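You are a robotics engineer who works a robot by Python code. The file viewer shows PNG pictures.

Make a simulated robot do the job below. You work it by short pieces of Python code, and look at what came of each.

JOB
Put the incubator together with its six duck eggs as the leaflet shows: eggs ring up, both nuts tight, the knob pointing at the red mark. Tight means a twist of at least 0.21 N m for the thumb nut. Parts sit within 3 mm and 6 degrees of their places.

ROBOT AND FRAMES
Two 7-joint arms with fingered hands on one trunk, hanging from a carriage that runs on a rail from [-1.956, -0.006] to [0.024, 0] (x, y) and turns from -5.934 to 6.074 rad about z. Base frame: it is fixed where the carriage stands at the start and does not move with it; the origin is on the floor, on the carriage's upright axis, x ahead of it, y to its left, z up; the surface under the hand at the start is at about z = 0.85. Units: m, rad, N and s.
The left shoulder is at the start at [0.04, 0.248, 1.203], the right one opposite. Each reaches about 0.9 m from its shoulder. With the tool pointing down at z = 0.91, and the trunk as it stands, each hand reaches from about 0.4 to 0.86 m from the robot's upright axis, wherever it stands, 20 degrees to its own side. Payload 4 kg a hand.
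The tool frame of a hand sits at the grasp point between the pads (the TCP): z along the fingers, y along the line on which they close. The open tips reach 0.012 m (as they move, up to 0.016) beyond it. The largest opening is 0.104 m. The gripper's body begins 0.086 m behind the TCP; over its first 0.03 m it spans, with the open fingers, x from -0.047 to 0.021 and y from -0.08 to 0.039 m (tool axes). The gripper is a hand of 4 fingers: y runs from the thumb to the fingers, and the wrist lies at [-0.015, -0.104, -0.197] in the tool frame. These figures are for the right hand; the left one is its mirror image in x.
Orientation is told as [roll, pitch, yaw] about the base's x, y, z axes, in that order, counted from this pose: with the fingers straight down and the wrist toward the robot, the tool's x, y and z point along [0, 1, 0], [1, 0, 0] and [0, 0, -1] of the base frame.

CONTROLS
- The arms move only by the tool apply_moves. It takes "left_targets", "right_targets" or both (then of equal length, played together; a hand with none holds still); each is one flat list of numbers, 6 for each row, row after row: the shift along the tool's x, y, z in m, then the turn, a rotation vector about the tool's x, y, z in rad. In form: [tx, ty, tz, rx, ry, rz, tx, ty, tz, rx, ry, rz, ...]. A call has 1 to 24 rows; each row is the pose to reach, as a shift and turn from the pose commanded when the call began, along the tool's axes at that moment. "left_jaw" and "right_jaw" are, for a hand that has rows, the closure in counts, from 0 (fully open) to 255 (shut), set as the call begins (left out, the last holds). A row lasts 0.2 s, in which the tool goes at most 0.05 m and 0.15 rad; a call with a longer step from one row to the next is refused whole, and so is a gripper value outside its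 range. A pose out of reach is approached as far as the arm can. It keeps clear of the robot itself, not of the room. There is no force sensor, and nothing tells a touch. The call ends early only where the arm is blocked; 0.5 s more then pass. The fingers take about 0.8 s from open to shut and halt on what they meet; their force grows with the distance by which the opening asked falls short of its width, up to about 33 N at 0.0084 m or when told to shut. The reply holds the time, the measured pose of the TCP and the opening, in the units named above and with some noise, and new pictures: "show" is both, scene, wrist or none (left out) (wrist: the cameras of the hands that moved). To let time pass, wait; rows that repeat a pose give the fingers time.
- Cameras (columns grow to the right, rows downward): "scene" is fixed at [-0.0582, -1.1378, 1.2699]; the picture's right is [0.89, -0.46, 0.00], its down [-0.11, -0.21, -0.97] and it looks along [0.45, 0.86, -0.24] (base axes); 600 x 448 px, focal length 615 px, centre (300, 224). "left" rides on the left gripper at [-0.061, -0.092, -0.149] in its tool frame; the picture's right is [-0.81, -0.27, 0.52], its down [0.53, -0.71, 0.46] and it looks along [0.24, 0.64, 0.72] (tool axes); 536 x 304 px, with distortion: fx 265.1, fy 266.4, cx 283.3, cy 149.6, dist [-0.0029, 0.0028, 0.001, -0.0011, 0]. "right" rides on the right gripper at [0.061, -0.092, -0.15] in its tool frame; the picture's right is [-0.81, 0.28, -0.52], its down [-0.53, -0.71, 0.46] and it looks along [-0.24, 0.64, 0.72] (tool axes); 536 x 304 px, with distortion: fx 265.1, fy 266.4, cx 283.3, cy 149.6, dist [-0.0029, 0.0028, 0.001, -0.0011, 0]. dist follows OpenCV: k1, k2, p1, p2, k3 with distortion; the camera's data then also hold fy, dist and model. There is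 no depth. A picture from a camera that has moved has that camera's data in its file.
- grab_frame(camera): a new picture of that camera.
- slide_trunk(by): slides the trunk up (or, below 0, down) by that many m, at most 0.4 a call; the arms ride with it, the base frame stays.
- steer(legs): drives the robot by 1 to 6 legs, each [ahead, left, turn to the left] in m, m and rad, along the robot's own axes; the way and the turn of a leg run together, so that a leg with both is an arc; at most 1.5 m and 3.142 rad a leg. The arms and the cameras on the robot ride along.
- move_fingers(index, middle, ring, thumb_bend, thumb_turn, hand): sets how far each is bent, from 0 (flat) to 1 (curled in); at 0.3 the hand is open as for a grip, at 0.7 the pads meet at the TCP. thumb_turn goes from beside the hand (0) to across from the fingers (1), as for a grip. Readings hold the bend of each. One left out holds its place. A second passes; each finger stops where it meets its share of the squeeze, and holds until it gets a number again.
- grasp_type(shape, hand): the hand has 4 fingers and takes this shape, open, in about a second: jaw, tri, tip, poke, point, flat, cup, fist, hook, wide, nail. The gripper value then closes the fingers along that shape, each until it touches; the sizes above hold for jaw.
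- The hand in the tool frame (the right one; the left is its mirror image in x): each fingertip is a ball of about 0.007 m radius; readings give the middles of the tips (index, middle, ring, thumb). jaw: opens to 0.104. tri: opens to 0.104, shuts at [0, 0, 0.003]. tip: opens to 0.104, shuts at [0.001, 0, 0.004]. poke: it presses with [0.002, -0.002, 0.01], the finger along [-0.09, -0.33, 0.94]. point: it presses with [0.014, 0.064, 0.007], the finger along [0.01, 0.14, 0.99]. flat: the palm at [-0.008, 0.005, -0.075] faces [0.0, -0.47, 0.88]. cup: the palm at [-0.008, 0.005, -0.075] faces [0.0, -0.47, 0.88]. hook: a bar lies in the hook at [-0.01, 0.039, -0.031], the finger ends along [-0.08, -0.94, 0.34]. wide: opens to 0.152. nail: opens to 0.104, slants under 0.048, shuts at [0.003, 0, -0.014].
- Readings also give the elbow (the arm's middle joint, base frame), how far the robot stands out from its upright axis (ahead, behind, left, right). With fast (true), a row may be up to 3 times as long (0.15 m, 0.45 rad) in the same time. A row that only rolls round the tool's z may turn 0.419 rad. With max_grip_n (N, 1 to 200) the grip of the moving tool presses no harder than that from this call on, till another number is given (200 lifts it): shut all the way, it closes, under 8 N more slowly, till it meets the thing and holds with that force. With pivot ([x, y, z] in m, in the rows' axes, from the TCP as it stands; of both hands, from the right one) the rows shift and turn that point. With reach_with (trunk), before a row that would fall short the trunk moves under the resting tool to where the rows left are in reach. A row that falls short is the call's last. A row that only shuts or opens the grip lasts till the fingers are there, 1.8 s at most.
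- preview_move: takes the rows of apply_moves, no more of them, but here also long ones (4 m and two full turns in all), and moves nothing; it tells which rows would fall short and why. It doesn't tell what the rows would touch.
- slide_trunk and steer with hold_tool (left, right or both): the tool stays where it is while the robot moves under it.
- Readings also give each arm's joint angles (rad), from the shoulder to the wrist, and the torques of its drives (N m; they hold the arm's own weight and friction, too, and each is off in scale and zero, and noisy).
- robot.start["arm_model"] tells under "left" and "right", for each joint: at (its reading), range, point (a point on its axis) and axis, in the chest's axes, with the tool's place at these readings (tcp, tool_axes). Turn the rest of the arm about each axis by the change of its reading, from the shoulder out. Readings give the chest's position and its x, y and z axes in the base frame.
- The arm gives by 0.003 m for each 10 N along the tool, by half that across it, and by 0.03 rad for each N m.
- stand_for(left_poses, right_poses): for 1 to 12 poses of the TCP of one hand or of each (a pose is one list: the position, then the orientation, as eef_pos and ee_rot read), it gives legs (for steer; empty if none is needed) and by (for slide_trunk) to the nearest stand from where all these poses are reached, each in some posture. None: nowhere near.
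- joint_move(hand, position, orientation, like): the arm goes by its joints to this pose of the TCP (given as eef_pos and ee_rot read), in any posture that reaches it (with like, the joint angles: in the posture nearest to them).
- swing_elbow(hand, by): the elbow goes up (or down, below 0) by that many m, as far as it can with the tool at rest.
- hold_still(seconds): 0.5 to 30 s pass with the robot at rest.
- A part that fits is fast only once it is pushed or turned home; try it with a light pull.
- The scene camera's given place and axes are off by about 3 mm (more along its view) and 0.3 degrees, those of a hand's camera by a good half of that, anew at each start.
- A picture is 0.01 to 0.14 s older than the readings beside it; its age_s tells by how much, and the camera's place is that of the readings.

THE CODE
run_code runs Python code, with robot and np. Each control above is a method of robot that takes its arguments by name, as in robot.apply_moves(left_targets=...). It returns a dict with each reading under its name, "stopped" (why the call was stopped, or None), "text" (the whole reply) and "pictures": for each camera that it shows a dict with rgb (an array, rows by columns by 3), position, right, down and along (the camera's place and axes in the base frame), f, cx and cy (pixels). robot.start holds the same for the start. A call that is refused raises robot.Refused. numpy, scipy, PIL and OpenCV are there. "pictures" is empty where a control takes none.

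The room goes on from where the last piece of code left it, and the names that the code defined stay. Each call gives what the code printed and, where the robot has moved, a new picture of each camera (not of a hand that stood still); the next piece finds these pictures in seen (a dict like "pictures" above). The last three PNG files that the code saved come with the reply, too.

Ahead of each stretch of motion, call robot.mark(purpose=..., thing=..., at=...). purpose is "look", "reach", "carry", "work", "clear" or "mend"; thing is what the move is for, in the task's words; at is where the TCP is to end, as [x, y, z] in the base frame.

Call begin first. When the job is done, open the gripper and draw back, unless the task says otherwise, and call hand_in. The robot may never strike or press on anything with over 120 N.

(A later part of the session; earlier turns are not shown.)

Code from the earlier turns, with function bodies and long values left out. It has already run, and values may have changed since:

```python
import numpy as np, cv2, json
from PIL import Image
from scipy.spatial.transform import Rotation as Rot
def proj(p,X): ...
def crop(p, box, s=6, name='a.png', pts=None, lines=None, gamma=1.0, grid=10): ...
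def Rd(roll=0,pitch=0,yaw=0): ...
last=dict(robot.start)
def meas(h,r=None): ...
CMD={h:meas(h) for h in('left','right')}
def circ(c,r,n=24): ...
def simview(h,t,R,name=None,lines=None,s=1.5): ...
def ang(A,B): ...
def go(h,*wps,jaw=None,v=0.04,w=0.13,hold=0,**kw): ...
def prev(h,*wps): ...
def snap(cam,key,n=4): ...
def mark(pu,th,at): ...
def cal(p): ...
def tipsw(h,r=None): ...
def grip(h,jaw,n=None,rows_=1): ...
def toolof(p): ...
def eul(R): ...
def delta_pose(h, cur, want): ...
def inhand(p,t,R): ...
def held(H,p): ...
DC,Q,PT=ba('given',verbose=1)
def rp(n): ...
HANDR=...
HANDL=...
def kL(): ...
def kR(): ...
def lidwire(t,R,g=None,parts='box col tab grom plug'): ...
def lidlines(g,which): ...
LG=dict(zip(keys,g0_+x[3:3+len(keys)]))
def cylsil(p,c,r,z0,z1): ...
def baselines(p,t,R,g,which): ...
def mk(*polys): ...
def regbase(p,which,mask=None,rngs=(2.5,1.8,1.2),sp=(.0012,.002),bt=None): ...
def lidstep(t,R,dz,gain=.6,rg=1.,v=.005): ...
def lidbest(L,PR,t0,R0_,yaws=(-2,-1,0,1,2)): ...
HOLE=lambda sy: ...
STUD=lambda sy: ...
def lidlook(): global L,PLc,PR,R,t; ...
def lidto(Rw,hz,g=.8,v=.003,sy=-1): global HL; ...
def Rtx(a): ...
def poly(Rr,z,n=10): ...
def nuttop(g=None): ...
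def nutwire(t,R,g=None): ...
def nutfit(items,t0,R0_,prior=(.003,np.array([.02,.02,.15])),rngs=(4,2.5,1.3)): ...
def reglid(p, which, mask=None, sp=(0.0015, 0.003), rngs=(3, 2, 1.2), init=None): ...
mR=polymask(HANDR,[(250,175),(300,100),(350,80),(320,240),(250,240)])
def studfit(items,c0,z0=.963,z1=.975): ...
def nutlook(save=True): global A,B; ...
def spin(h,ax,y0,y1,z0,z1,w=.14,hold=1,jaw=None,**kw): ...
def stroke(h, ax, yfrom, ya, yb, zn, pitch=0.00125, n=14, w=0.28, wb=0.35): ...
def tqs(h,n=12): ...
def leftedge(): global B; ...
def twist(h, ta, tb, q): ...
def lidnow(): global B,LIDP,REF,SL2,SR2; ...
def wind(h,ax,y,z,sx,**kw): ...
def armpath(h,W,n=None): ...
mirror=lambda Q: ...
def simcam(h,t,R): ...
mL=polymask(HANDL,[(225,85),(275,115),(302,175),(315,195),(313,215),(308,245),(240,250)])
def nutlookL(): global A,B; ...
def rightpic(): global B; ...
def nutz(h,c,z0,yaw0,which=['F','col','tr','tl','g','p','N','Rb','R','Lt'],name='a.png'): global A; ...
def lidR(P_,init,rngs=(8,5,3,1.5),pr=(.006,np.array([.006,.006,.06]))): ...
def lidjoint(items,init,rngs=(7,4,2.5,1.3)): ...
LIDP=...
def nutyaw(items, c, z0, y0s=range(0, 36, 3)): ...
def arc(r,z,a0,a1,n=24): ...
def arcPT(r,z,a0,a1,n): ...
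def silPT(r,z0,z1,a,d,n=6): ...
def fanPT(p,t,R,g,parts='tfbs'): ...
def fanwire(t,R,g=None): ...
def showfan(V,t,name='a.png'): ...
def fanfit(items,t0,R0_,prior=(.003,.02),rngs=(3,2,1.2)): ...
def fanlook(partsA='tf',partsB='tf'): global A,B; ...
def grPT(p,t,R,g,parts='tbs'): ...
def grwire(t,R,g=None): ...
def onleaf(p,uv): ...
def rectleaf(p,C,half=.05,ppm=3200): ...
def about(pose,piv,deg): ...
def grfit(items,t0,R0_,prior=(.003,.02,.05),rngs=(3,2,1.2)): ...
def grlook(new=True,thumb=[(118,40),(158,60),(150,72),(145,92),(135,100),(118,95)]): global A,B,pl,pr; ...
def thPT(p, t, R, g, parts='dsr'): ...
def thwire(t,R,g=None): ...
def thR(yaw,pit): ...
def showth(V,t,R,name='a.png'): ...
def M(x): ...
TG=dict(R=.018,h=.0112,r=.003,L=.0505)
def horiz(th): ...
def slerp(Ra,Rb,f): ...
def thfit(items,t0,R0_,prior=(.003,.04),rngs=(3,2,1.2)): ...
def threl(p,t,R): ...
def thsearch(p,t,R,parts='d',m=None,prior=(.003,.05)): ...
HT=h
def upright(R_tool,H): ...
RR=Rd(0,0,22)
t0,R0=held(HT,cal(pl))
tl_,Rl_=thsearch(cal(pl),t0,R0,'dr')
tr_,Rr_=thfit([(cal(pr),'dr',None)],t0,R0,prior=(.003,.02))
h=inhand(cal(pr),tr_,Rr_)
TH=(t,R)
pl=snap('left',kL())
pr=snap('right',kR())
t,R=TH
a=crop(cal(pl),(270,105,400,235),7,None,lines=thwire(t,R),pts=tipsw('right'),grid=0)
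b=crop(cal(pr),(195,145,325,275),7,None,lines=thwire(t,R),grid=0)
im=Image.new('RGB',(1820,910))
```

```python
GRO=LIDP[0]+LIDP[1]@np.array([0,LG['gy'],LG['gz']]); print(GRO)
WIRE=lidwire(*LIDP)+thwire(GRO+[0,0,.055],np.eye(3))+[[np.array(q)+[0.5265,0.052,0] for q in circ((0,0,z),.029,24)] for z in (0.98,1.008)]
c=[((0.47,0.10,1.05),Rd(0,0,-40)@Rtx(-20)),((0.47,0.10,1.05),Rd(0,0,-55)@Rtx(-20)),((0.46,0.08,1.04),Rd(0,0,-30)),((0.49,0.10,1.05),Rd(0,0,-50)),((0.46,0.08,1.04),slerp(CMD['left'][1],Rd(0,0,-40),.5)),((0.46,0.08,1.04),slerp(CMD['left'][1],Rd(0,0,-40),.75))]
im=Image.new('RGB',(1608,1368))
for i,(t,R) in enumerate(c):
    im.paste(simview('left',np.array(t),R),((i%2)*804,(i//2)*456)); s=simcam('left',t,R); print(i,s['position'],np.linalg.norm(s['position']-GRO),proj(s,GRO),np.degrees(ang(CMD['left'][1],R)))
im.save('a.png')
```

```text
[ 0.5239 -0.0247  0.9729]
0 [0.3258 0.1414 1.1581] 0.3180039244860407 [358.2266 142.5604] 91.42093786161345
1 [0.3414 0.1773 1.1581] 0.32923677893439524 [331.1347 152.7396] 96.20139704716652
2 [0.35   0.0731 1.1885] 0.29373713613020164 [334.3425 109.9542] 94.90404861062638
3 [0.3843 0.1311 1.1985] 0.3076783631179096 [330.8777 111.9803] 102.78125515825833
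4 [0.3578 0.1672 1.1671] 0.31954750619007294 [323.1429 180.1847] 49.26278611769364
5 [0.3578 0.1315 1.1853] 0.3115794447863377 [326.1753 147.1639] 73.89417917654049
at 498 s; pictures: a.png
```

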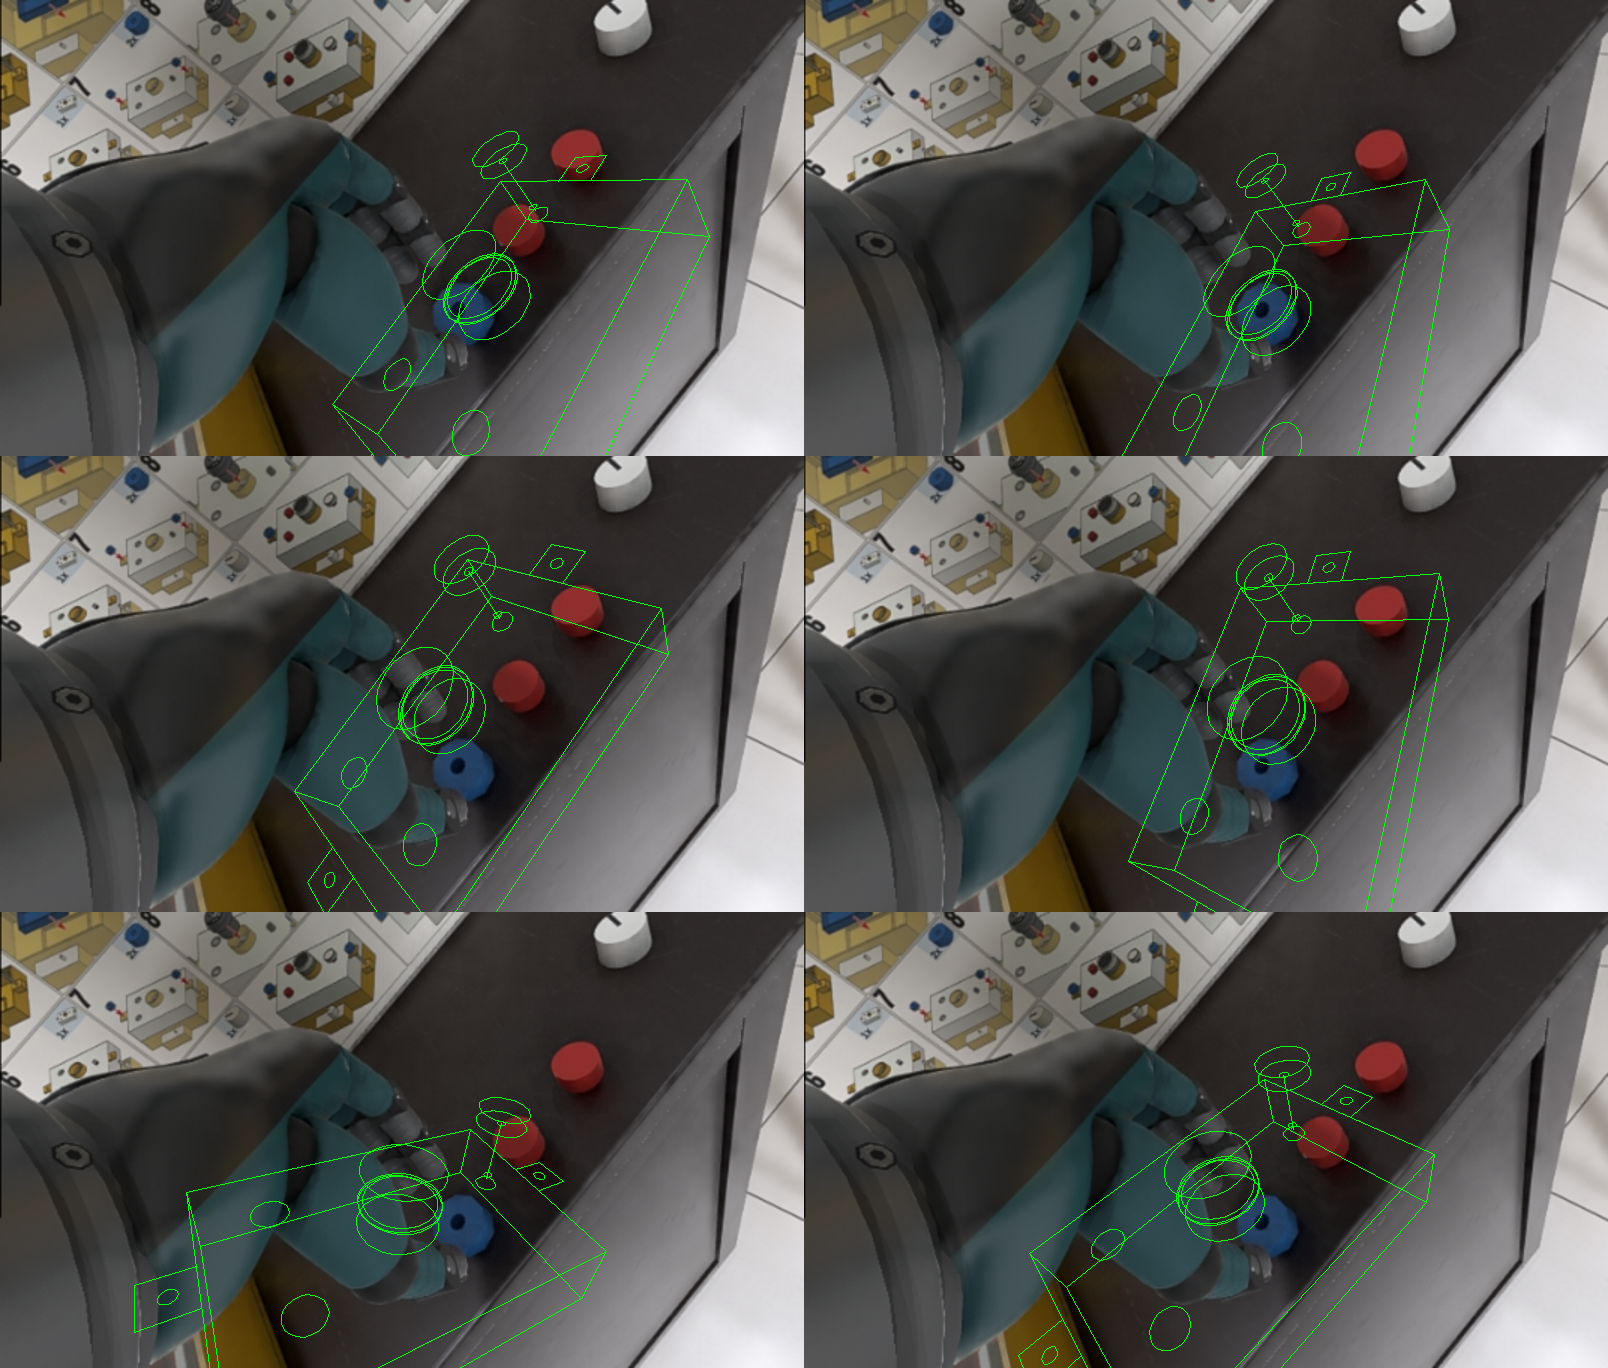

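```python
tL,RL=CMD['left']; RO=Rd(0,0,-65)@Rtx(-10); tO=np.array([0.50,0.115,1.05])
WL=[(tL-RL[:,2]*0.045,RL),(tO,RO)]
simview('left',tO,RO,'a.png',s=2)
for p,el,wr,q,e in armpath('left',WL): print(p.round(3),el.round(3),wr.round(3),np.round(q,2),round(e,4))
prev('left',*WL);
```

```text
[ 0.526 -0.016  1.076] [0.184 0.436 0.983] [0.383 0.155 1.062] [ 0.49  0.68 -0.83  2.12  0.   -0.41  2.32] 0.0
[0.52  0.011 1.076] [0.174 0.465 1.004] [0.381 0.186 1.065] [ 0.49  0.8  -0.82  2.16  0.05 -0.35  2.32] 0.0
[0.519 0.018 1.074] [0.184 0.485 1.036] [0.391 0.202 1.072] [ 0.61  0.89 -0.92  2.14  0.11 -0.28  2.27] 0.0
[0.517 0.026 1.072] [0.194 0.502 1.071] [0.401 0.216 1.081] [ 0.76  0.97 -1.05  2.13  0.18 -0.22  2.21] 0.0
[0.516 0.033 1.07 ] [0.202 0.513 1.107] [0.41  0.229 1.092] [ 0.96  1.04 -1.23  2.11  0.25 -0.15  2.14] 0.0
[0.515 0.04  1.069] [0.21  0.52  1.145] [0.419 0.239 1.103] [ 1.19  1.08 -1.45  2.09  0.29 -0.08  2.09] 0.0
[0.513 0.047 1.067] [0.216 0.522 1.183] [0.427 0.248 1.115] [ 1.45  1.09 -1.7   2.07  0.29 -0.01  2.08] 0.0
[0.512 0.054 1.065] [0.22  0.52  1.217] [0.435 0.255 1.127] [ 1.68  1.07 -1.93  2.06  0.25  0.05  2.1 ] 0.0
[0.51  0.061 1.063] [0.223 0.515 1.247] [0.442 0.26  1.14 ] [ 1.87  1.04 -2.1   2.04  0.2   0.11  2.13] 0.0
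[0.509 0.068 1.062] [0.225 0.509 1.274] [0.448 0.263 1.153] [ 2.01  1.   -2.24  2.02  0.14  0.16  2.14] 0.0
[0.508 0.076 1.06 ] [0.226 0.501 1.297] [0.452 0.265 1.166] [ 2.12  0.96 -2.34  2.01  0.08  0.21  2.15] 0.0
[0.506 0.083 1.058] [0.226 0.493 1.318] [0.456 0.264 1.179] [ 2.22  0.91 -2.42  2.    0.02  0.24  2.15] 0.0
[0.505 0.09  1.056] [0.226 0.483 1.338] [0.458 0.262 1.191] [ 2.29  0.86 -2.49  2.   -0.03  0.28  2.15] 0.0
[0.503 0.097 1.054] [0.225 0.473 1.356] [0.459 0.259 1.202] [ 2.36  0.82 -2.54  2.   -0.08  0.3   2.13] 0.0
[0.502 0.104 1.053] [0.223 0.469 1.364] [0.459 0.254 1.213] [ 2.39  0.8  -2.55  2.   -0.25  0.33  2.22] 0.0
[0.501 0.111 1.051] [0.221 0.465 1.371] [0.457 0.249 1.222] [ 2.41  0.78 -2.55  2.   -0.41  0.36  2.29] 0.0
[0.5   0.115 1.05 ] [0.221 0.463 1.374] [0.456 0.246 1.226] [ 2.42  0.77 -2.55  2.01 -0.49  0.37  2.32] 0.0
every row is in reach
left fingertips at the last pose, as now bent (base frame): [[0.495, 0.105, 1.048], [0.51, 0.113, 1.048], [0.516, 0.14, 1.115], [0.497, 0.122, 1.046]]
at 498 s; pictures: scene, a.png
```

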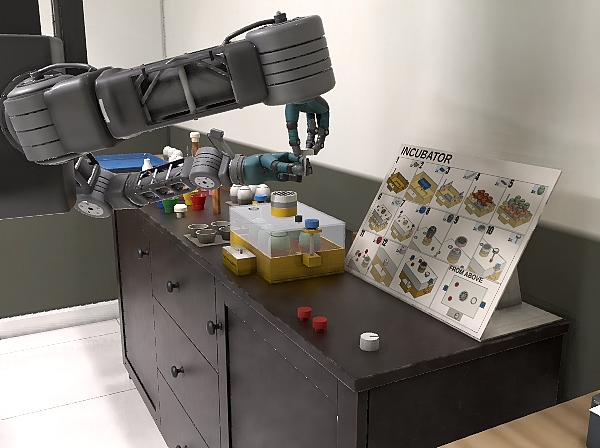

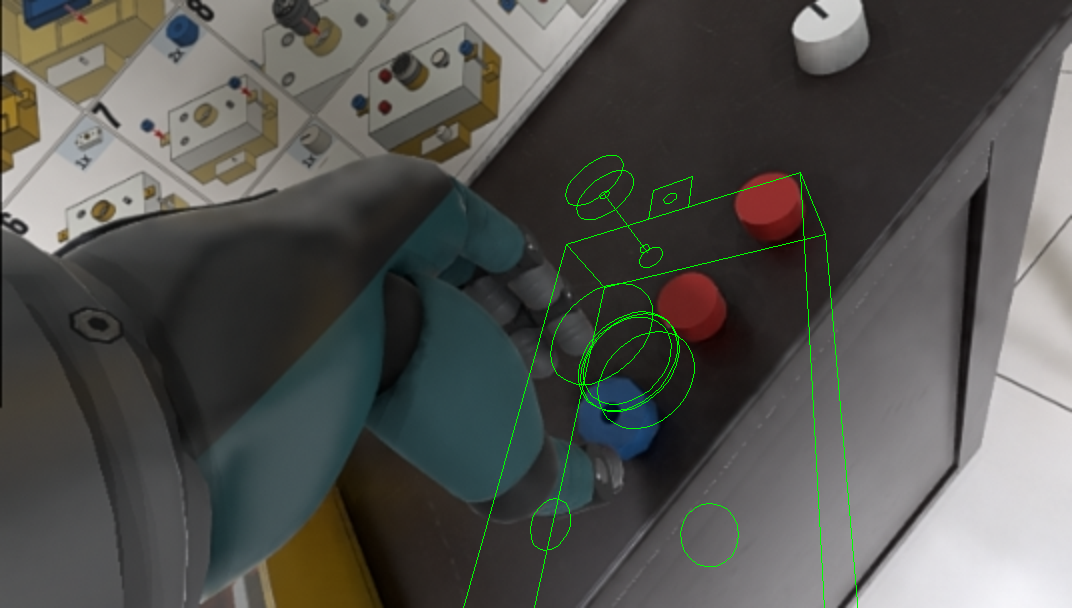

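```python
mark('clear','thermometer',tO)
grip('left',171)
go('left',*WL,hold=2)
pl=snap('left',kL()); pr=snap('right',kR())
t,R=TH
crop(cal(pl),(200,0,440,200),6,'a.png',lines=thwire(t,R)+lidwire(*LIDP),grid=0); crop(cal(pr),(130,130,370,304),6,'b.png',lines=thwire(t,R)+lidwire(*LIDP),grid=0)
```

```text
left t=499.6 pos [ 0.5294 -0.0337  1.0755] rpy [-87.9  -2.8  12. ] err mm [-0.6  1.3  0.5] deg [ 0.3 -0.   0.1] w 0.0347 q [0.51, 0.63, -0.85, 2.1, -0.01, -0.44, 2.31]
tips [[-0.0087, 0.0238, 0.0033], [0.0086, 0.0235, 0.004], [0.0247, -0.0072, -0.0557], [0.0001, -0.0254, 0.0034]] [0.57, 0.57, 0.95, 0.57, 1.0]
left t=503.5 pos [0.5005 0.1165 1.0503] rpy [  0.1 -10.  -64.7] err mm [0.5 1.5 0.3] deg [ 0.1 -0.1  0.3] w 0.035 q [2.44, 0.76, -2.56, 2.01, -0.45, 0.36, 2.3]
at 504 s; pictures: scene, left, a.png, b.png
```

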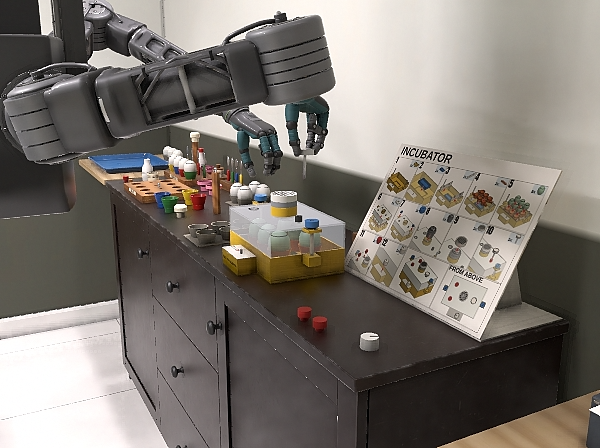

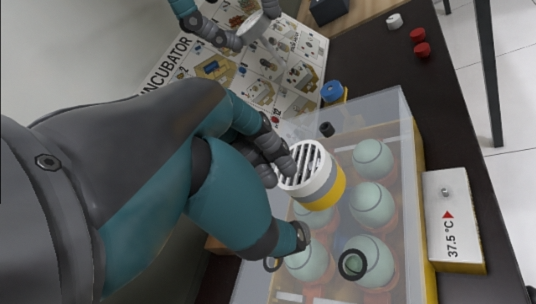

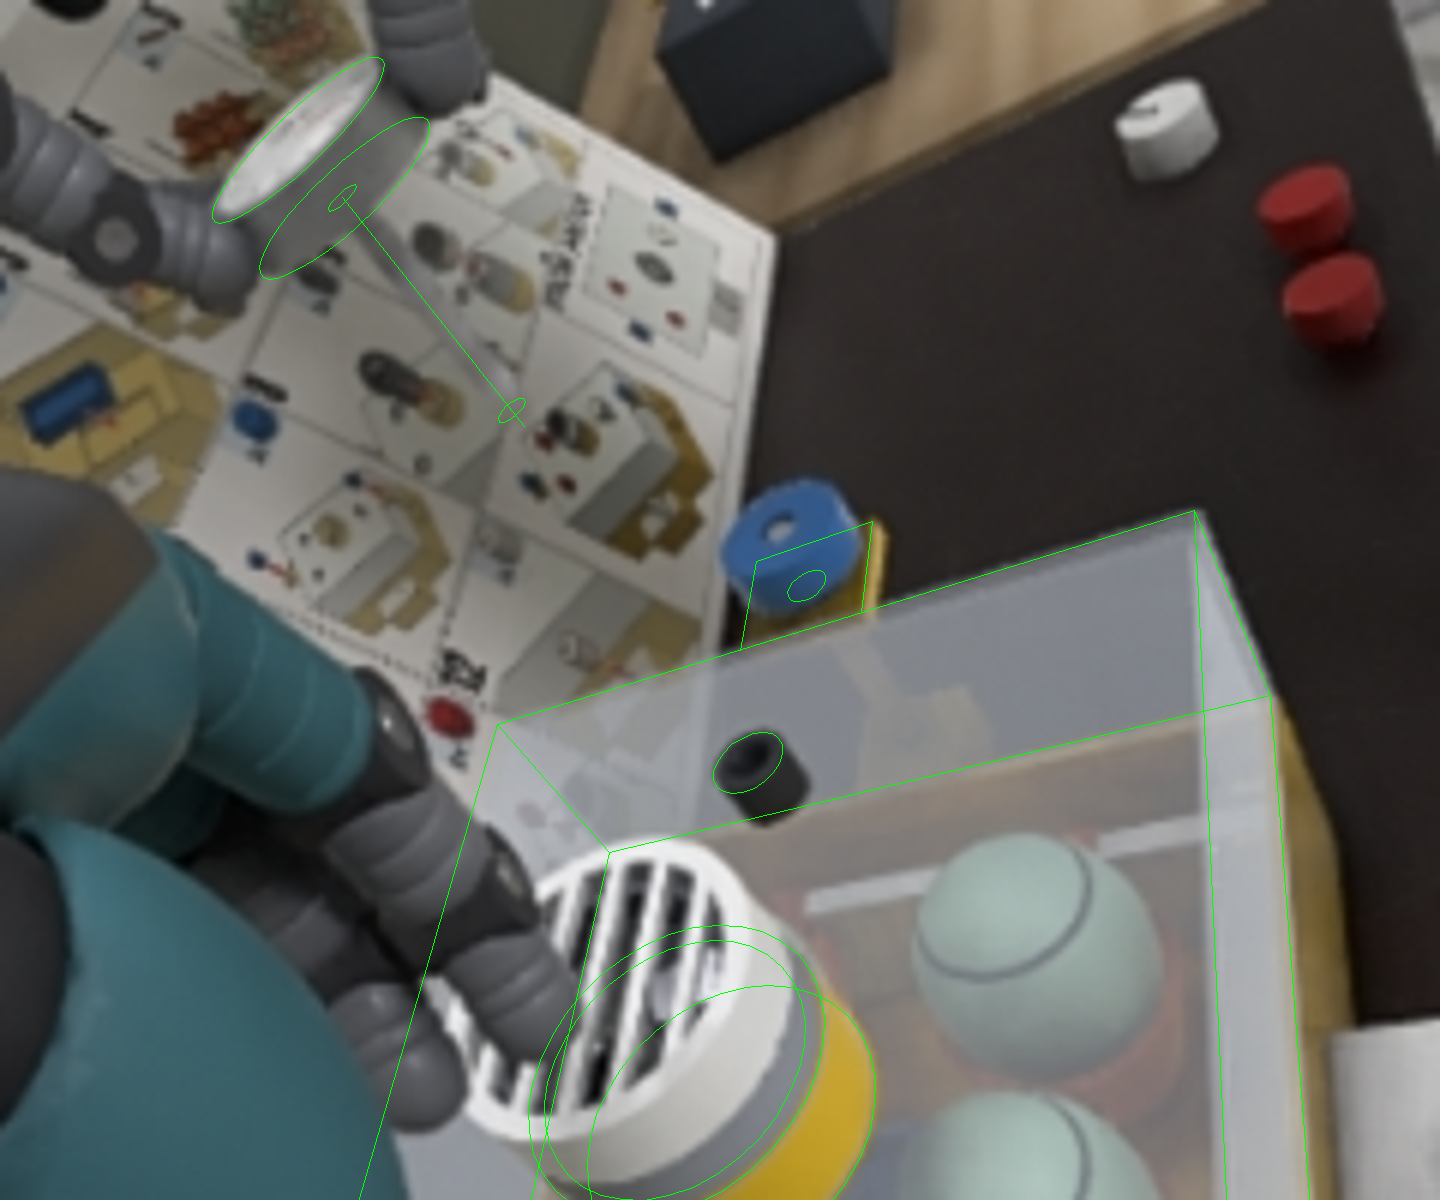

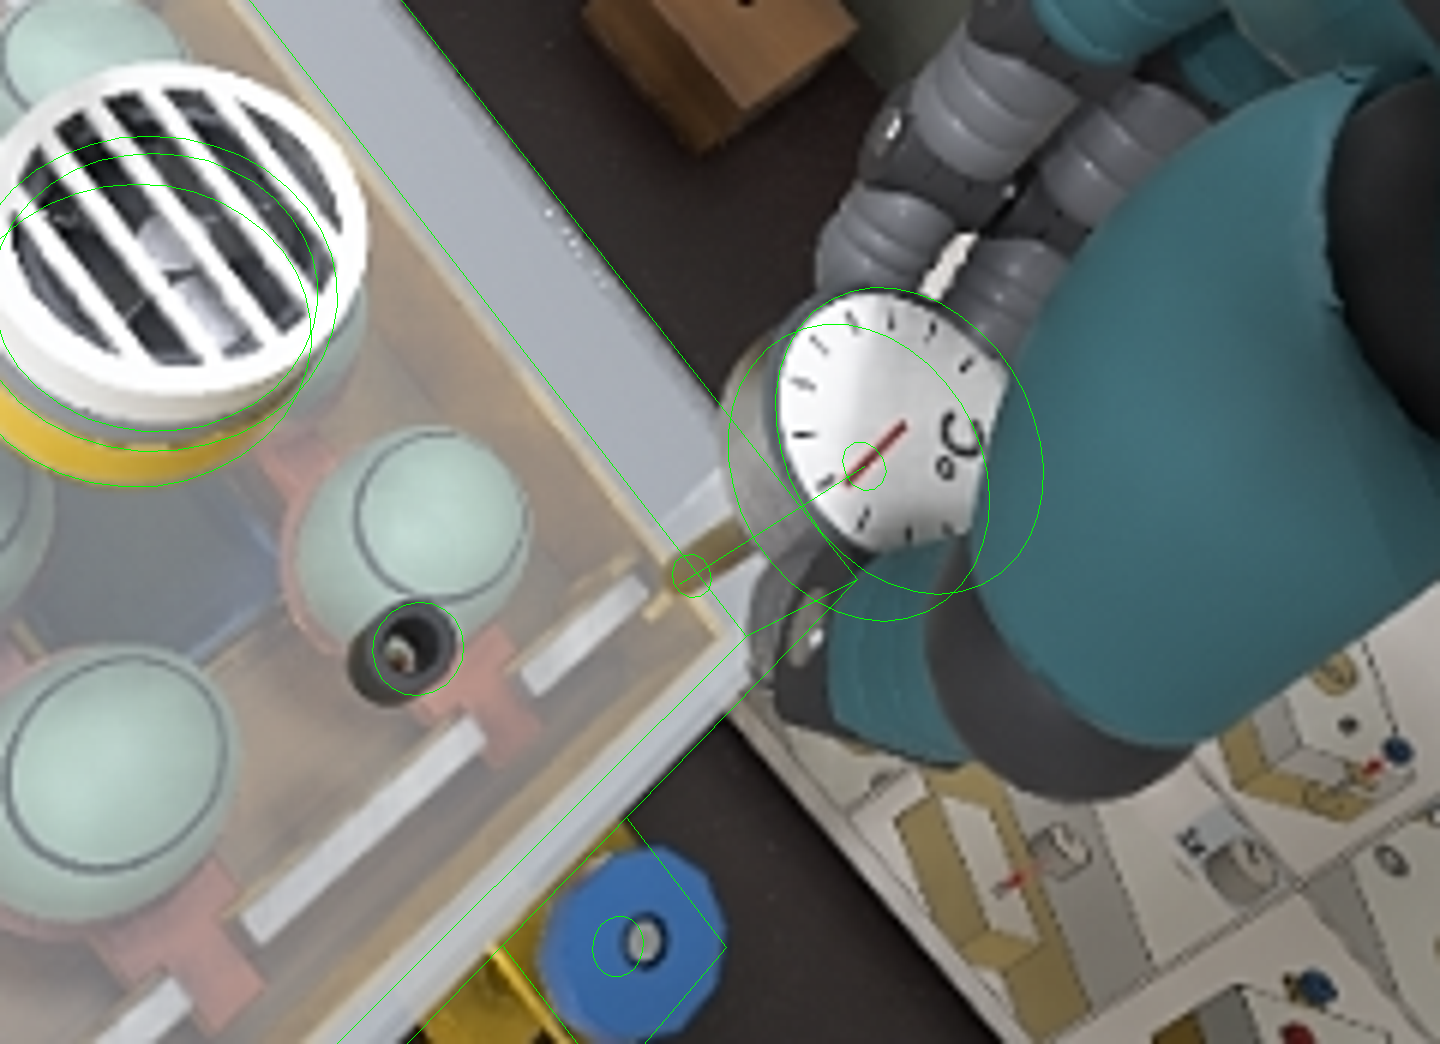

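```python
print(HANDL,HANDR)
ps=snap('scene','S_th1',8)
print([k for k in DC])
A=reglid(pl,['F','N','R','g'],mask=mL); B=reglid(pr,['F','R','g'],mask=mR)
t,R=TH
mDR=lambda uv:(uv[:,0]<292)&(uv[:,1]<222)|(uv[:,0]<256)
t,R=thfit([(A,'dr',None),(B,'drs',mDR)],t,R,prior=(.003,.05)); print(t,R[:,2],'tip',t-R[:,2]*TG['L'])
a=crop(A,(225,0,315,90),7,None,lines=thwire(t,R),grid=0,gamma=.8); b=crop(B,(225,165,315,255),7,None,lines=thwire(t,R),grid=0); c=crop(cal(ps),(285,135,330,185),12,None,lines=thwire(t,R),grid=0)
im=Image.new('RGB',(1800,630)); im.paste(a,(0,0)); im.paste(b,(630,0)); im.paste(c,(1260,0)); im.save('a.png')
a=crop(A,(225,0,315,90),7,None,grid=0,gamma=.8); b=crop(B,(225,165,315,255),7,None,grid=0); c=crop(cal(ps),(285,135,330,185),12,None,grid=0)
im=Image.new('RGB',(1800,630)); im.paste(a,(0,0)); im.paste(b,(630,0)); im.paste(c,(1260,0)); im.save('b.png')
```

```text
[(0, 120), (200, 75), (230, 80), (262, 105), (298, 160), (290, 172), (278, 182), (275, 222), (305, 232), (320, 250), (312, 270), (275, 276), (240, 268), (185, 215), (110, 304), (0, 304)] [(245, 232), (290, 222), (292, 205), (305, 172), (335, 145), (300, 135), (345, 80), (536, 120), (536, 304), (440, 304), (378, 220), (320, 272), (285, 272), (248, 262)]
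['scene', 'left', 'right']
n [(94, 99, 0.09)]
sd [0.0007 0.0008 0.0007 0.0021 0.0022 0.0017]
reg [ 0.2  0.4  1.1 -0.7 -0.8 -1.2]
n [(64, 77, 0.09)]
sd [0.0008 0.0009 0.001  0.0025 0.0024 0.0021]
reg [ 0.9  0.2 -0.4  0.3  1.2 -1.2]
n [(60, 68, 0.13), (61, 64, 0.17)]
sd [0.0002 0.0001 0.0001 0.0073 0.0072]
[ 0.5311 -0.0396  1.1038] [0.0524 0.0089 0.9986] tip [ 0.5284 -0.04    1.0534]
at 504 s; pictures: a.png, b.png
```

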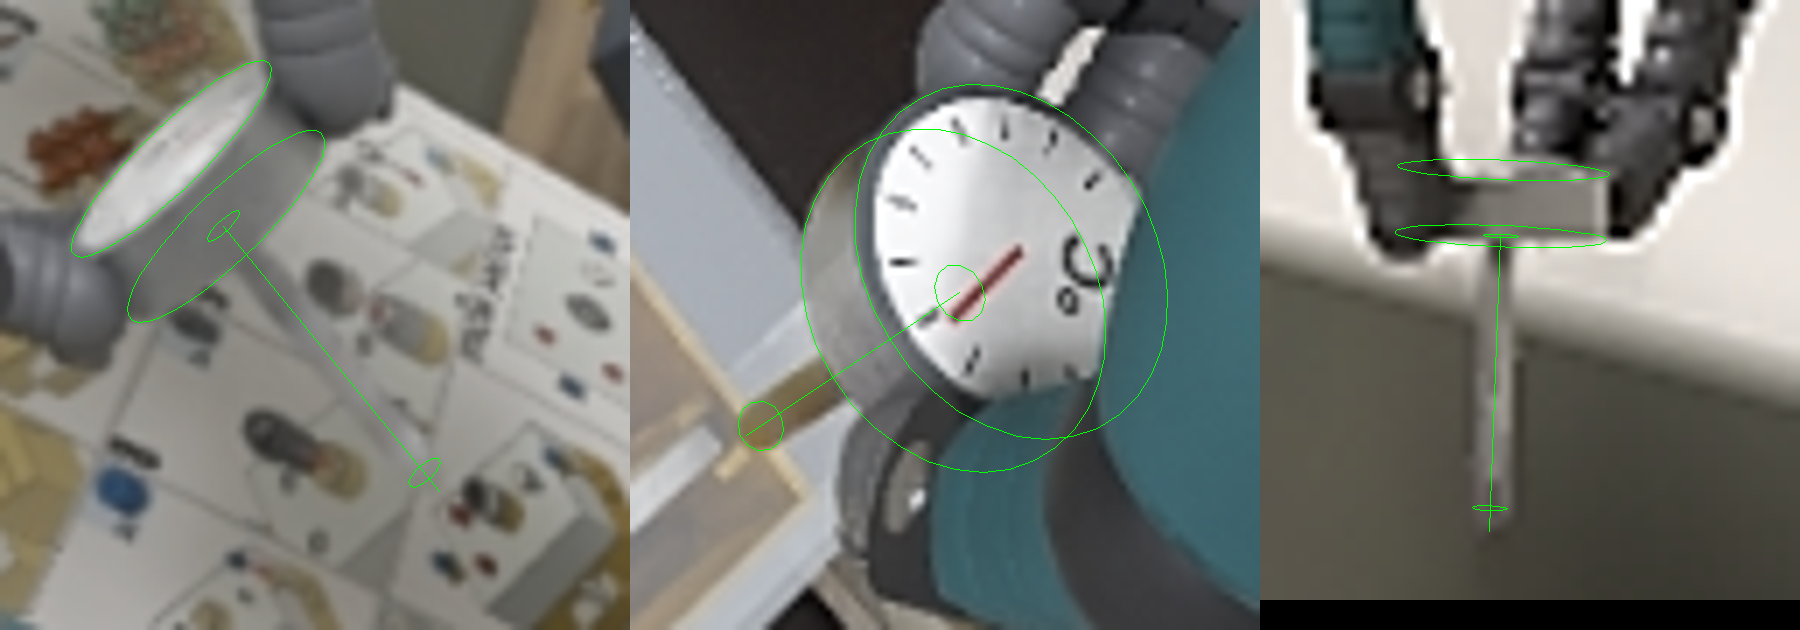

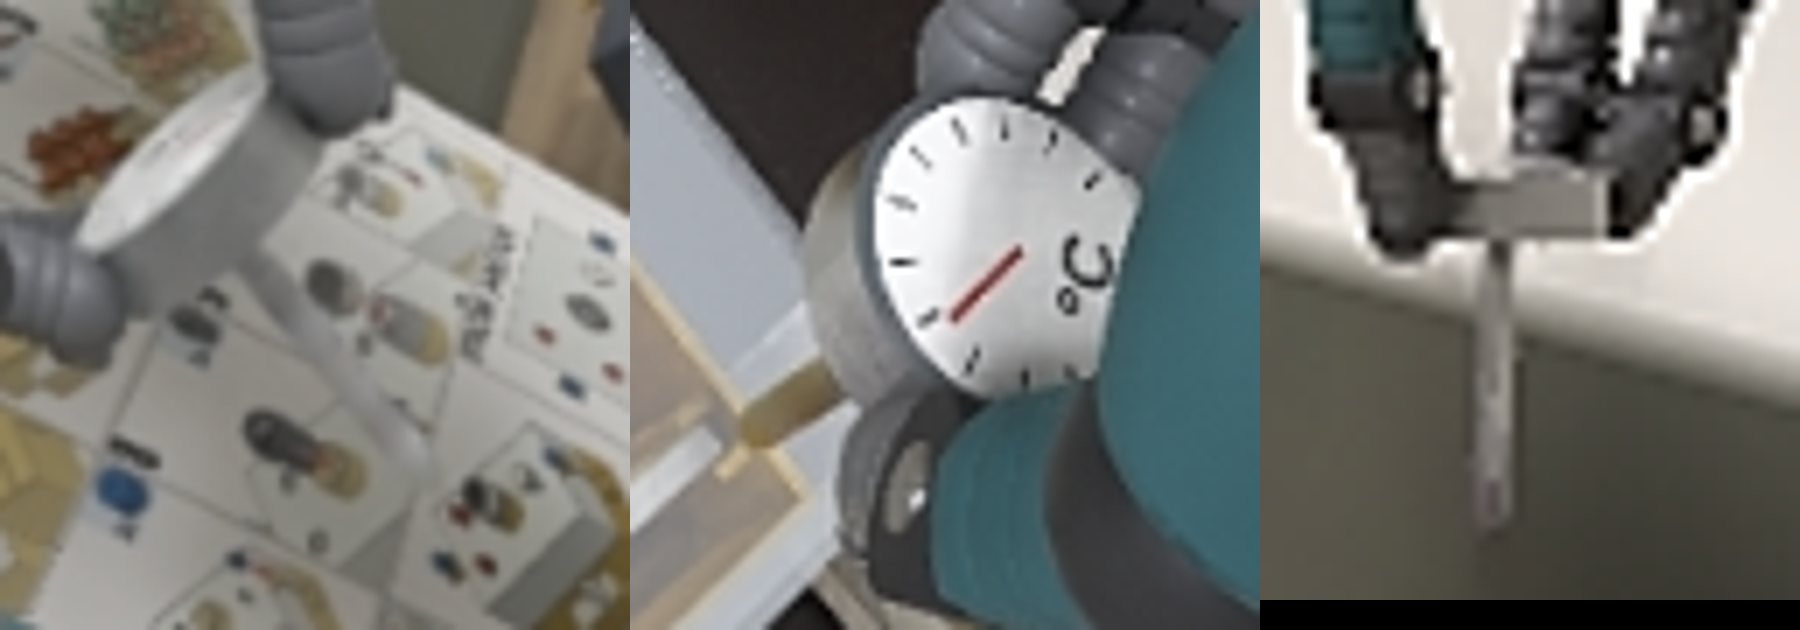

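```python
S=cal(ps)
t,R=thfit([(A,'dr',None),(B,'drs',mDR),(S,'s',None)],t,R,prior=(.003,.05)); print(t,R[:,2],'tip',t-R[:,2]*TG['L'])
t2,R2=thfit([(A,'drs',None),(B,'drs',mDR),(S,'s',None)],t,R,prior=(.003,.05)); print(t2,R2[:,2],'tip',t2-R2[:,2]*TG['L'])
HR=inhand(B,t,R); print(HR[0]*1000,HR[1][:,2])
# upright target
def upr(R):
    a=R[:,2]; v=np.cross(a,[0,0,1.]); s=np.linalg.norm(v); return Rot.from_rotvec(v/s*np.arcsin(s)).as_matrix()@R
want=(GRO+[0,0,TG['L']+.008],upr(R))
tg,Rg=delta_pose('right',(t,R),want); print(tg,eul(Rg))
prev('right',(tg,Rg),(tg-[0,0,.062],Rg))
a=crop(A,(225,0,315,90),7,None,lines=thwire(t,R),grid=0,gamma=.8); b=crop(B,(225,165,315,255),7,None,lines=thwire(t,R),grid=0); c=crop(cal(ps),(285,135,330,185),12,None,lines=thwire(t,R),grid=0)
im=Image.new('RGB',(1800,630)); im.paste(a,(0,0)); im.paste(b,(630,0)); im.paste(c,(1260,0)); im.save('a.png')
```

```text
n [(60, 68, 0.13), (60, 64, 0.16), (28, 28, 0.13)]
sd [0.0002 0.0001 0.0001 0.0054 0.0058]
[ 0.5311 -0.0396  1.1038] [0.051  0.0094 0.9987] tip [ 0.5285 -0.04    1.0534]
n [(87, 96, 0.14), (59, 64, 0.17), (28, 28, 0.12)]
sd [0.0001 0.0001 0.0001 0.0049 0.0048]
[ 0.5311 -0.0396  1.1038] [0.0517 0.0093 0.9986] tip [ 0.5285 -0.0401  1.0534]
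[ 0.0482 -0.5718  9.33  ] [-0.0094  0.0505 -0.9987]
[ 0.5222 -0.0245  1.042 ] [177.1   0.6 112. ]
every row is in reach
right fingertips at the last pose, as now bent (base frame): [[0.538, -0.009, 0.977], [0.546, -0.025, 0.977], [0.524, -0.05, 1.046], [0.502, -0.033, 0.976]]
at 504 s; pictures: scene, a.png
```

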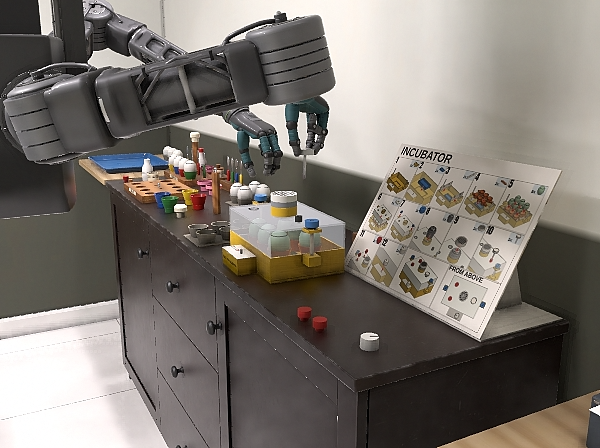

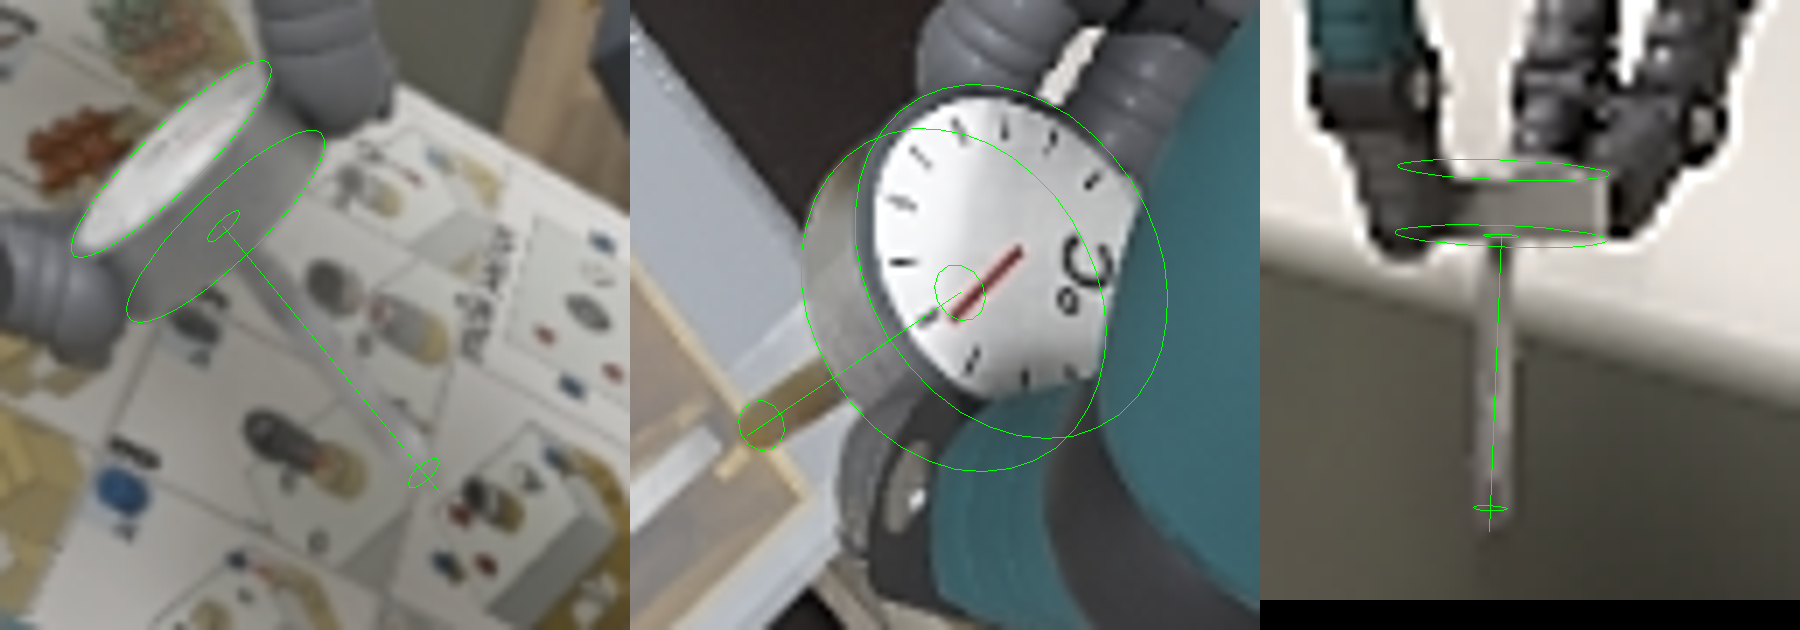

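```python
Rg=slerp(CMD['right'][1],Rg,.88); tg=tg+np.array([0.0002,0,0])
mark('carry','thermometer',tg-[0,0,.058])
go('right',(tg+[0,0,.02],Rg),(tg,Rg),v=.015,hold=3)
def thlook(t0=None):
    global pl,pr,ps,A,B,S,t,R
    pl=snap('left',kL()); pr=snap('right',kR()); ps=snap('scene','S_th',8); S=cal(ps)
    A=reglid(pl,['F','N','R','g'],mask=mL); B=reglid(pr,['F','R','g'],mask=mR)
    t,R=held(HR,B); print('held',t,R[:,2])
thlook()
t,R=thfit([(A,'drs',None),(B,'drs',mDR)],t,R,prior=(.001,.02)); print(t,R[:,2],'tip-GRO',(t-R[:,2]*TG['L']-GRO)*1000)
def thshow(name='a.png',wire=True):
    L=(thwire(t,R)+[[GRO+np.array(q) for q in circ((0,0,0),r_,24)] for r_ in (.0079,.0045)]) if wire else None
    u=proj(A,GRO+[0,0,.02]); v=proj(B,GRO+[0,0,.01]); w_=proj(S,GRO+[0,0,.025])
    a=crop(A,(u[0]-40,u[1]-45,u[0]+35,u[1]+30),9,None,lines=L,grid=0,gamma=.8); b=crop(B,(v[0]-35,v[1]-45,v[0]+40,v[1]+30),9,None,lines=L,grid=0); c=crop(S,(w_[0]-20,w_[1]-25,w_[0]+20,w_[1]+25),13,None,lines=L,grid=0)
    im=Image.new('RGB',(1870,675)); im.paste(a,(0,0)); im.paste(b,(675,0)); im.paste(c,(1350,0)); im.save(name)
thshow(); thshow('b.png',False)
```

```text
right t=505.6 pos [ 0.5208 -0.0246  1.0423] rpy [-0.5 -2.5 21.8] err mm [-1.6 -0.1  0.3] deg [ 0.   0.1 -0.2] w 0.0275 q [1.74, 0.63, -1.68, 2.0, 1.07, -1.16, 1.12]
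n [(89, 99, 0.09)]
sd [0.0007 0.0008 0.0007 0.0021 0.0022 0.0017]
reg [ 0.2  0.3  1.1 -0.6 -0.9 -1.3]
n [(46, 64, 0.06)]
sd [0.0007 0.0008 0.0012 0.0027 0.0026 0.0021]
reg [-0.1  0.   0.   0.1  0.   0. ]
held [ 0.5229 -0.0246  1.0314] [0.0073 0.003  1.    ]
n [(87, 96, 0.27), (56, 64, 0.22)]
sd [0.0002 0.0001 0.0002 0.0071 0.0054]
[ 0.5232 -0.0249  1.0312] [ 0.0138 -0.0026  0.9999] tip-GRO [-1.4225 -0.156   7.8236]
at 506 s; pictures: scene, right, a.png, b.png
```

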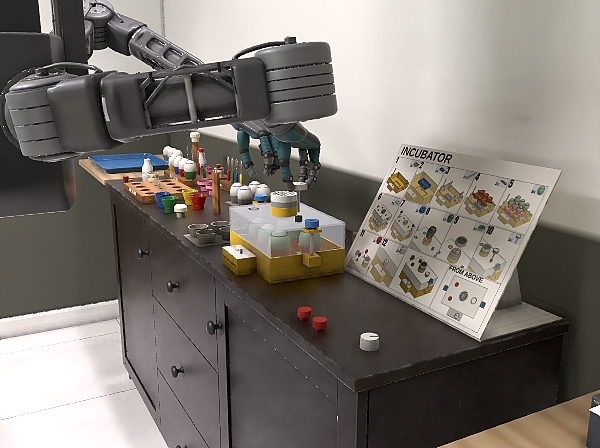

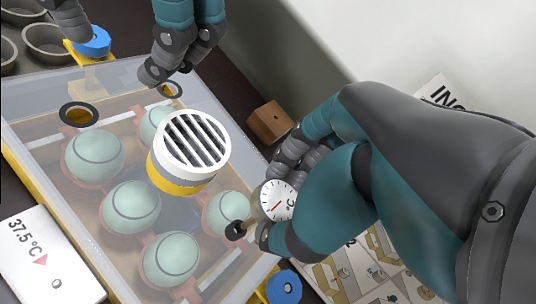

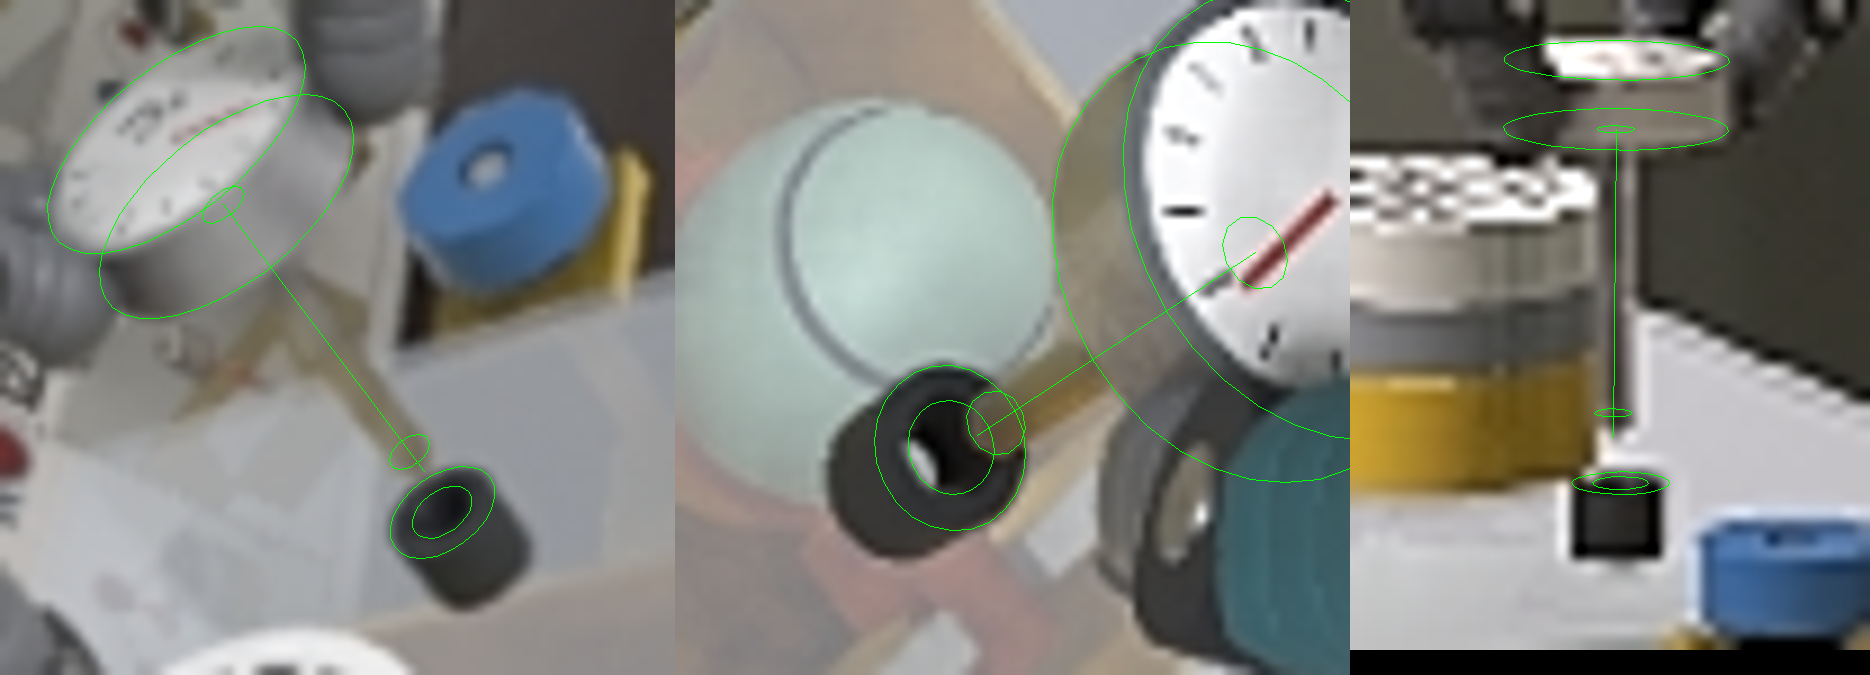

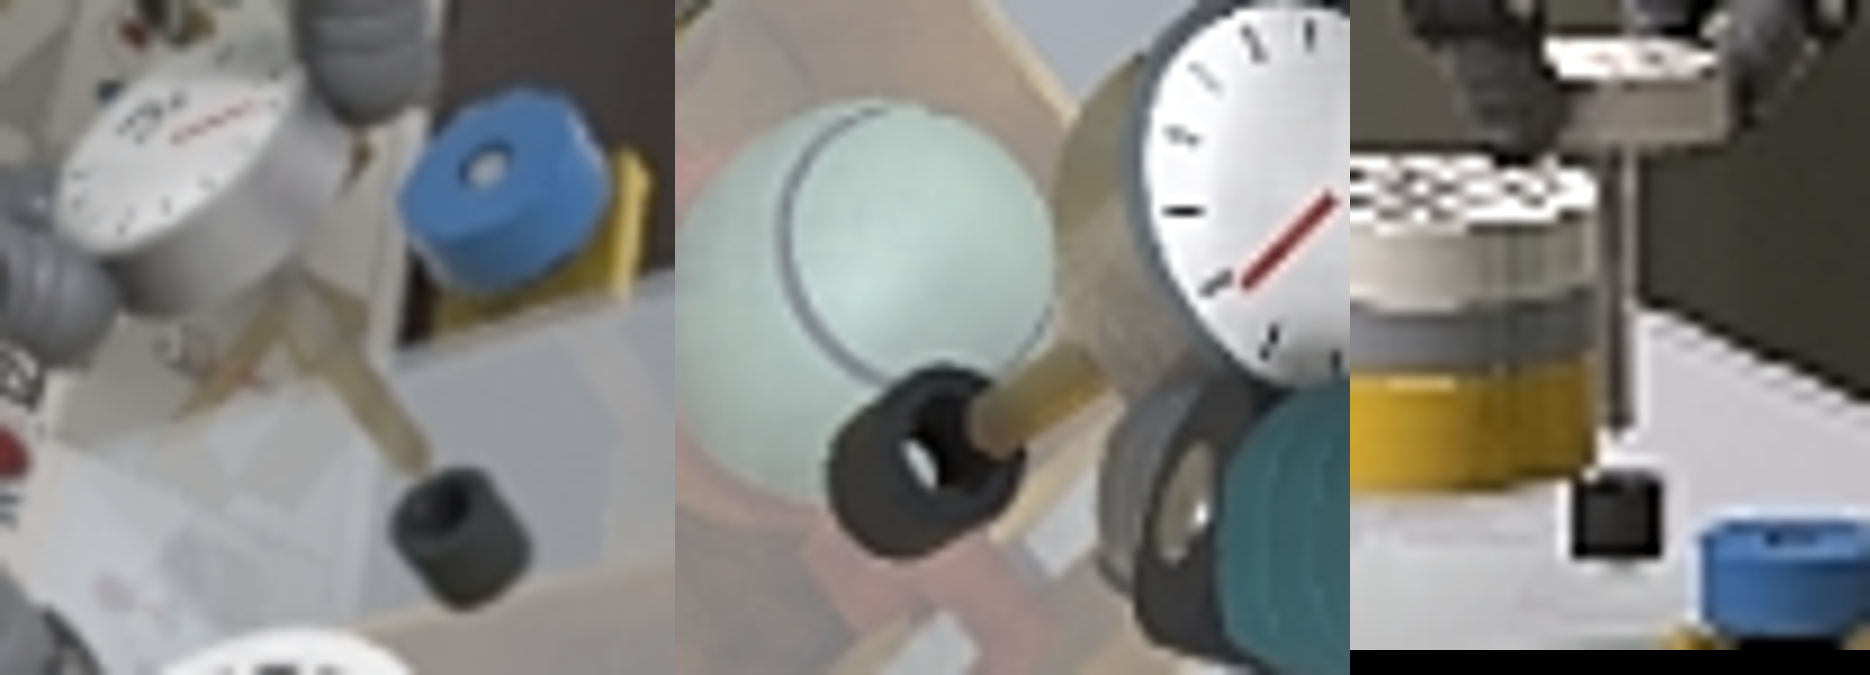

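```python
def tq(h,n=4):
    v=[np.array(last[h+'_joint torques'])]; return v[0]
tfree=tq('right')
t1=CMD['right'][0]+[.0006,.0001,0]
go('right',(t1-[0,0,.004],None),(t1-[0,0,.024],None),v=.003,hold=1)
twist('right',tq('right'),tfree,last['right_joint angles'])
thlook()
t,R=thfit([(A,'dr',None),(B,'dr',mDR)],t,R,prior=(.001,.02)); print(t,R[:,2],'axis at grommet',(t-R[:,2]*(t[2]-GRO[2])-GRO)*1000,'back above',(t[2]-GRO[2])*1000)
thshow(); thshow('b.png',False)
```

```text
right t=508.1 pos [ 0.5214 -0.0243  1.0173] rpy [-0.5 -2.5 21.8] err mm [-1.6  0.1 -0.7] deg [ 0.   0.1 -0.2] w 0.0275 q [1.7, 0.63, -1.7, 2.0, 1.02, -1.14, 1.14]
wrench by the hand [-0.16 -0.51  0.43  0.06  0.03 -0.03] sd [0.62 0.54 0.73 0.08 0.08 0.07]
n [(85, 99, 0.12)]
sd [0.0008 0.0008 0.0008 0.0022 0.0022 0.0017]
reg [ 0.1  0.3  1.1 -0.6 -0.8 -1.5]
n [(41, 52, 0.05)]
sd [0.0007 0.0007 0.001  0.0027 0.0026 0.0021]
reg [ 0.8  1.3 -0.4 -1.   0.9 -0.4]
held [ 0.5235 -0.0246  1.0078] [0.0078 0.0029 1.    ]
n [(60, 68, 0.34), (35, 36, 0.24)]
sd [0.0003 0.0002 0.0003 0.0122 0.0139]
[ 0.5237 -0.0253  1.0077] [ 0.0308 -0.0145  0.9994] axis at grommet [-1.2118 -0.0981  0.0201] back above 34.83582358501369
at 508 s; pictures: scene, right, a.png, b.png
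```

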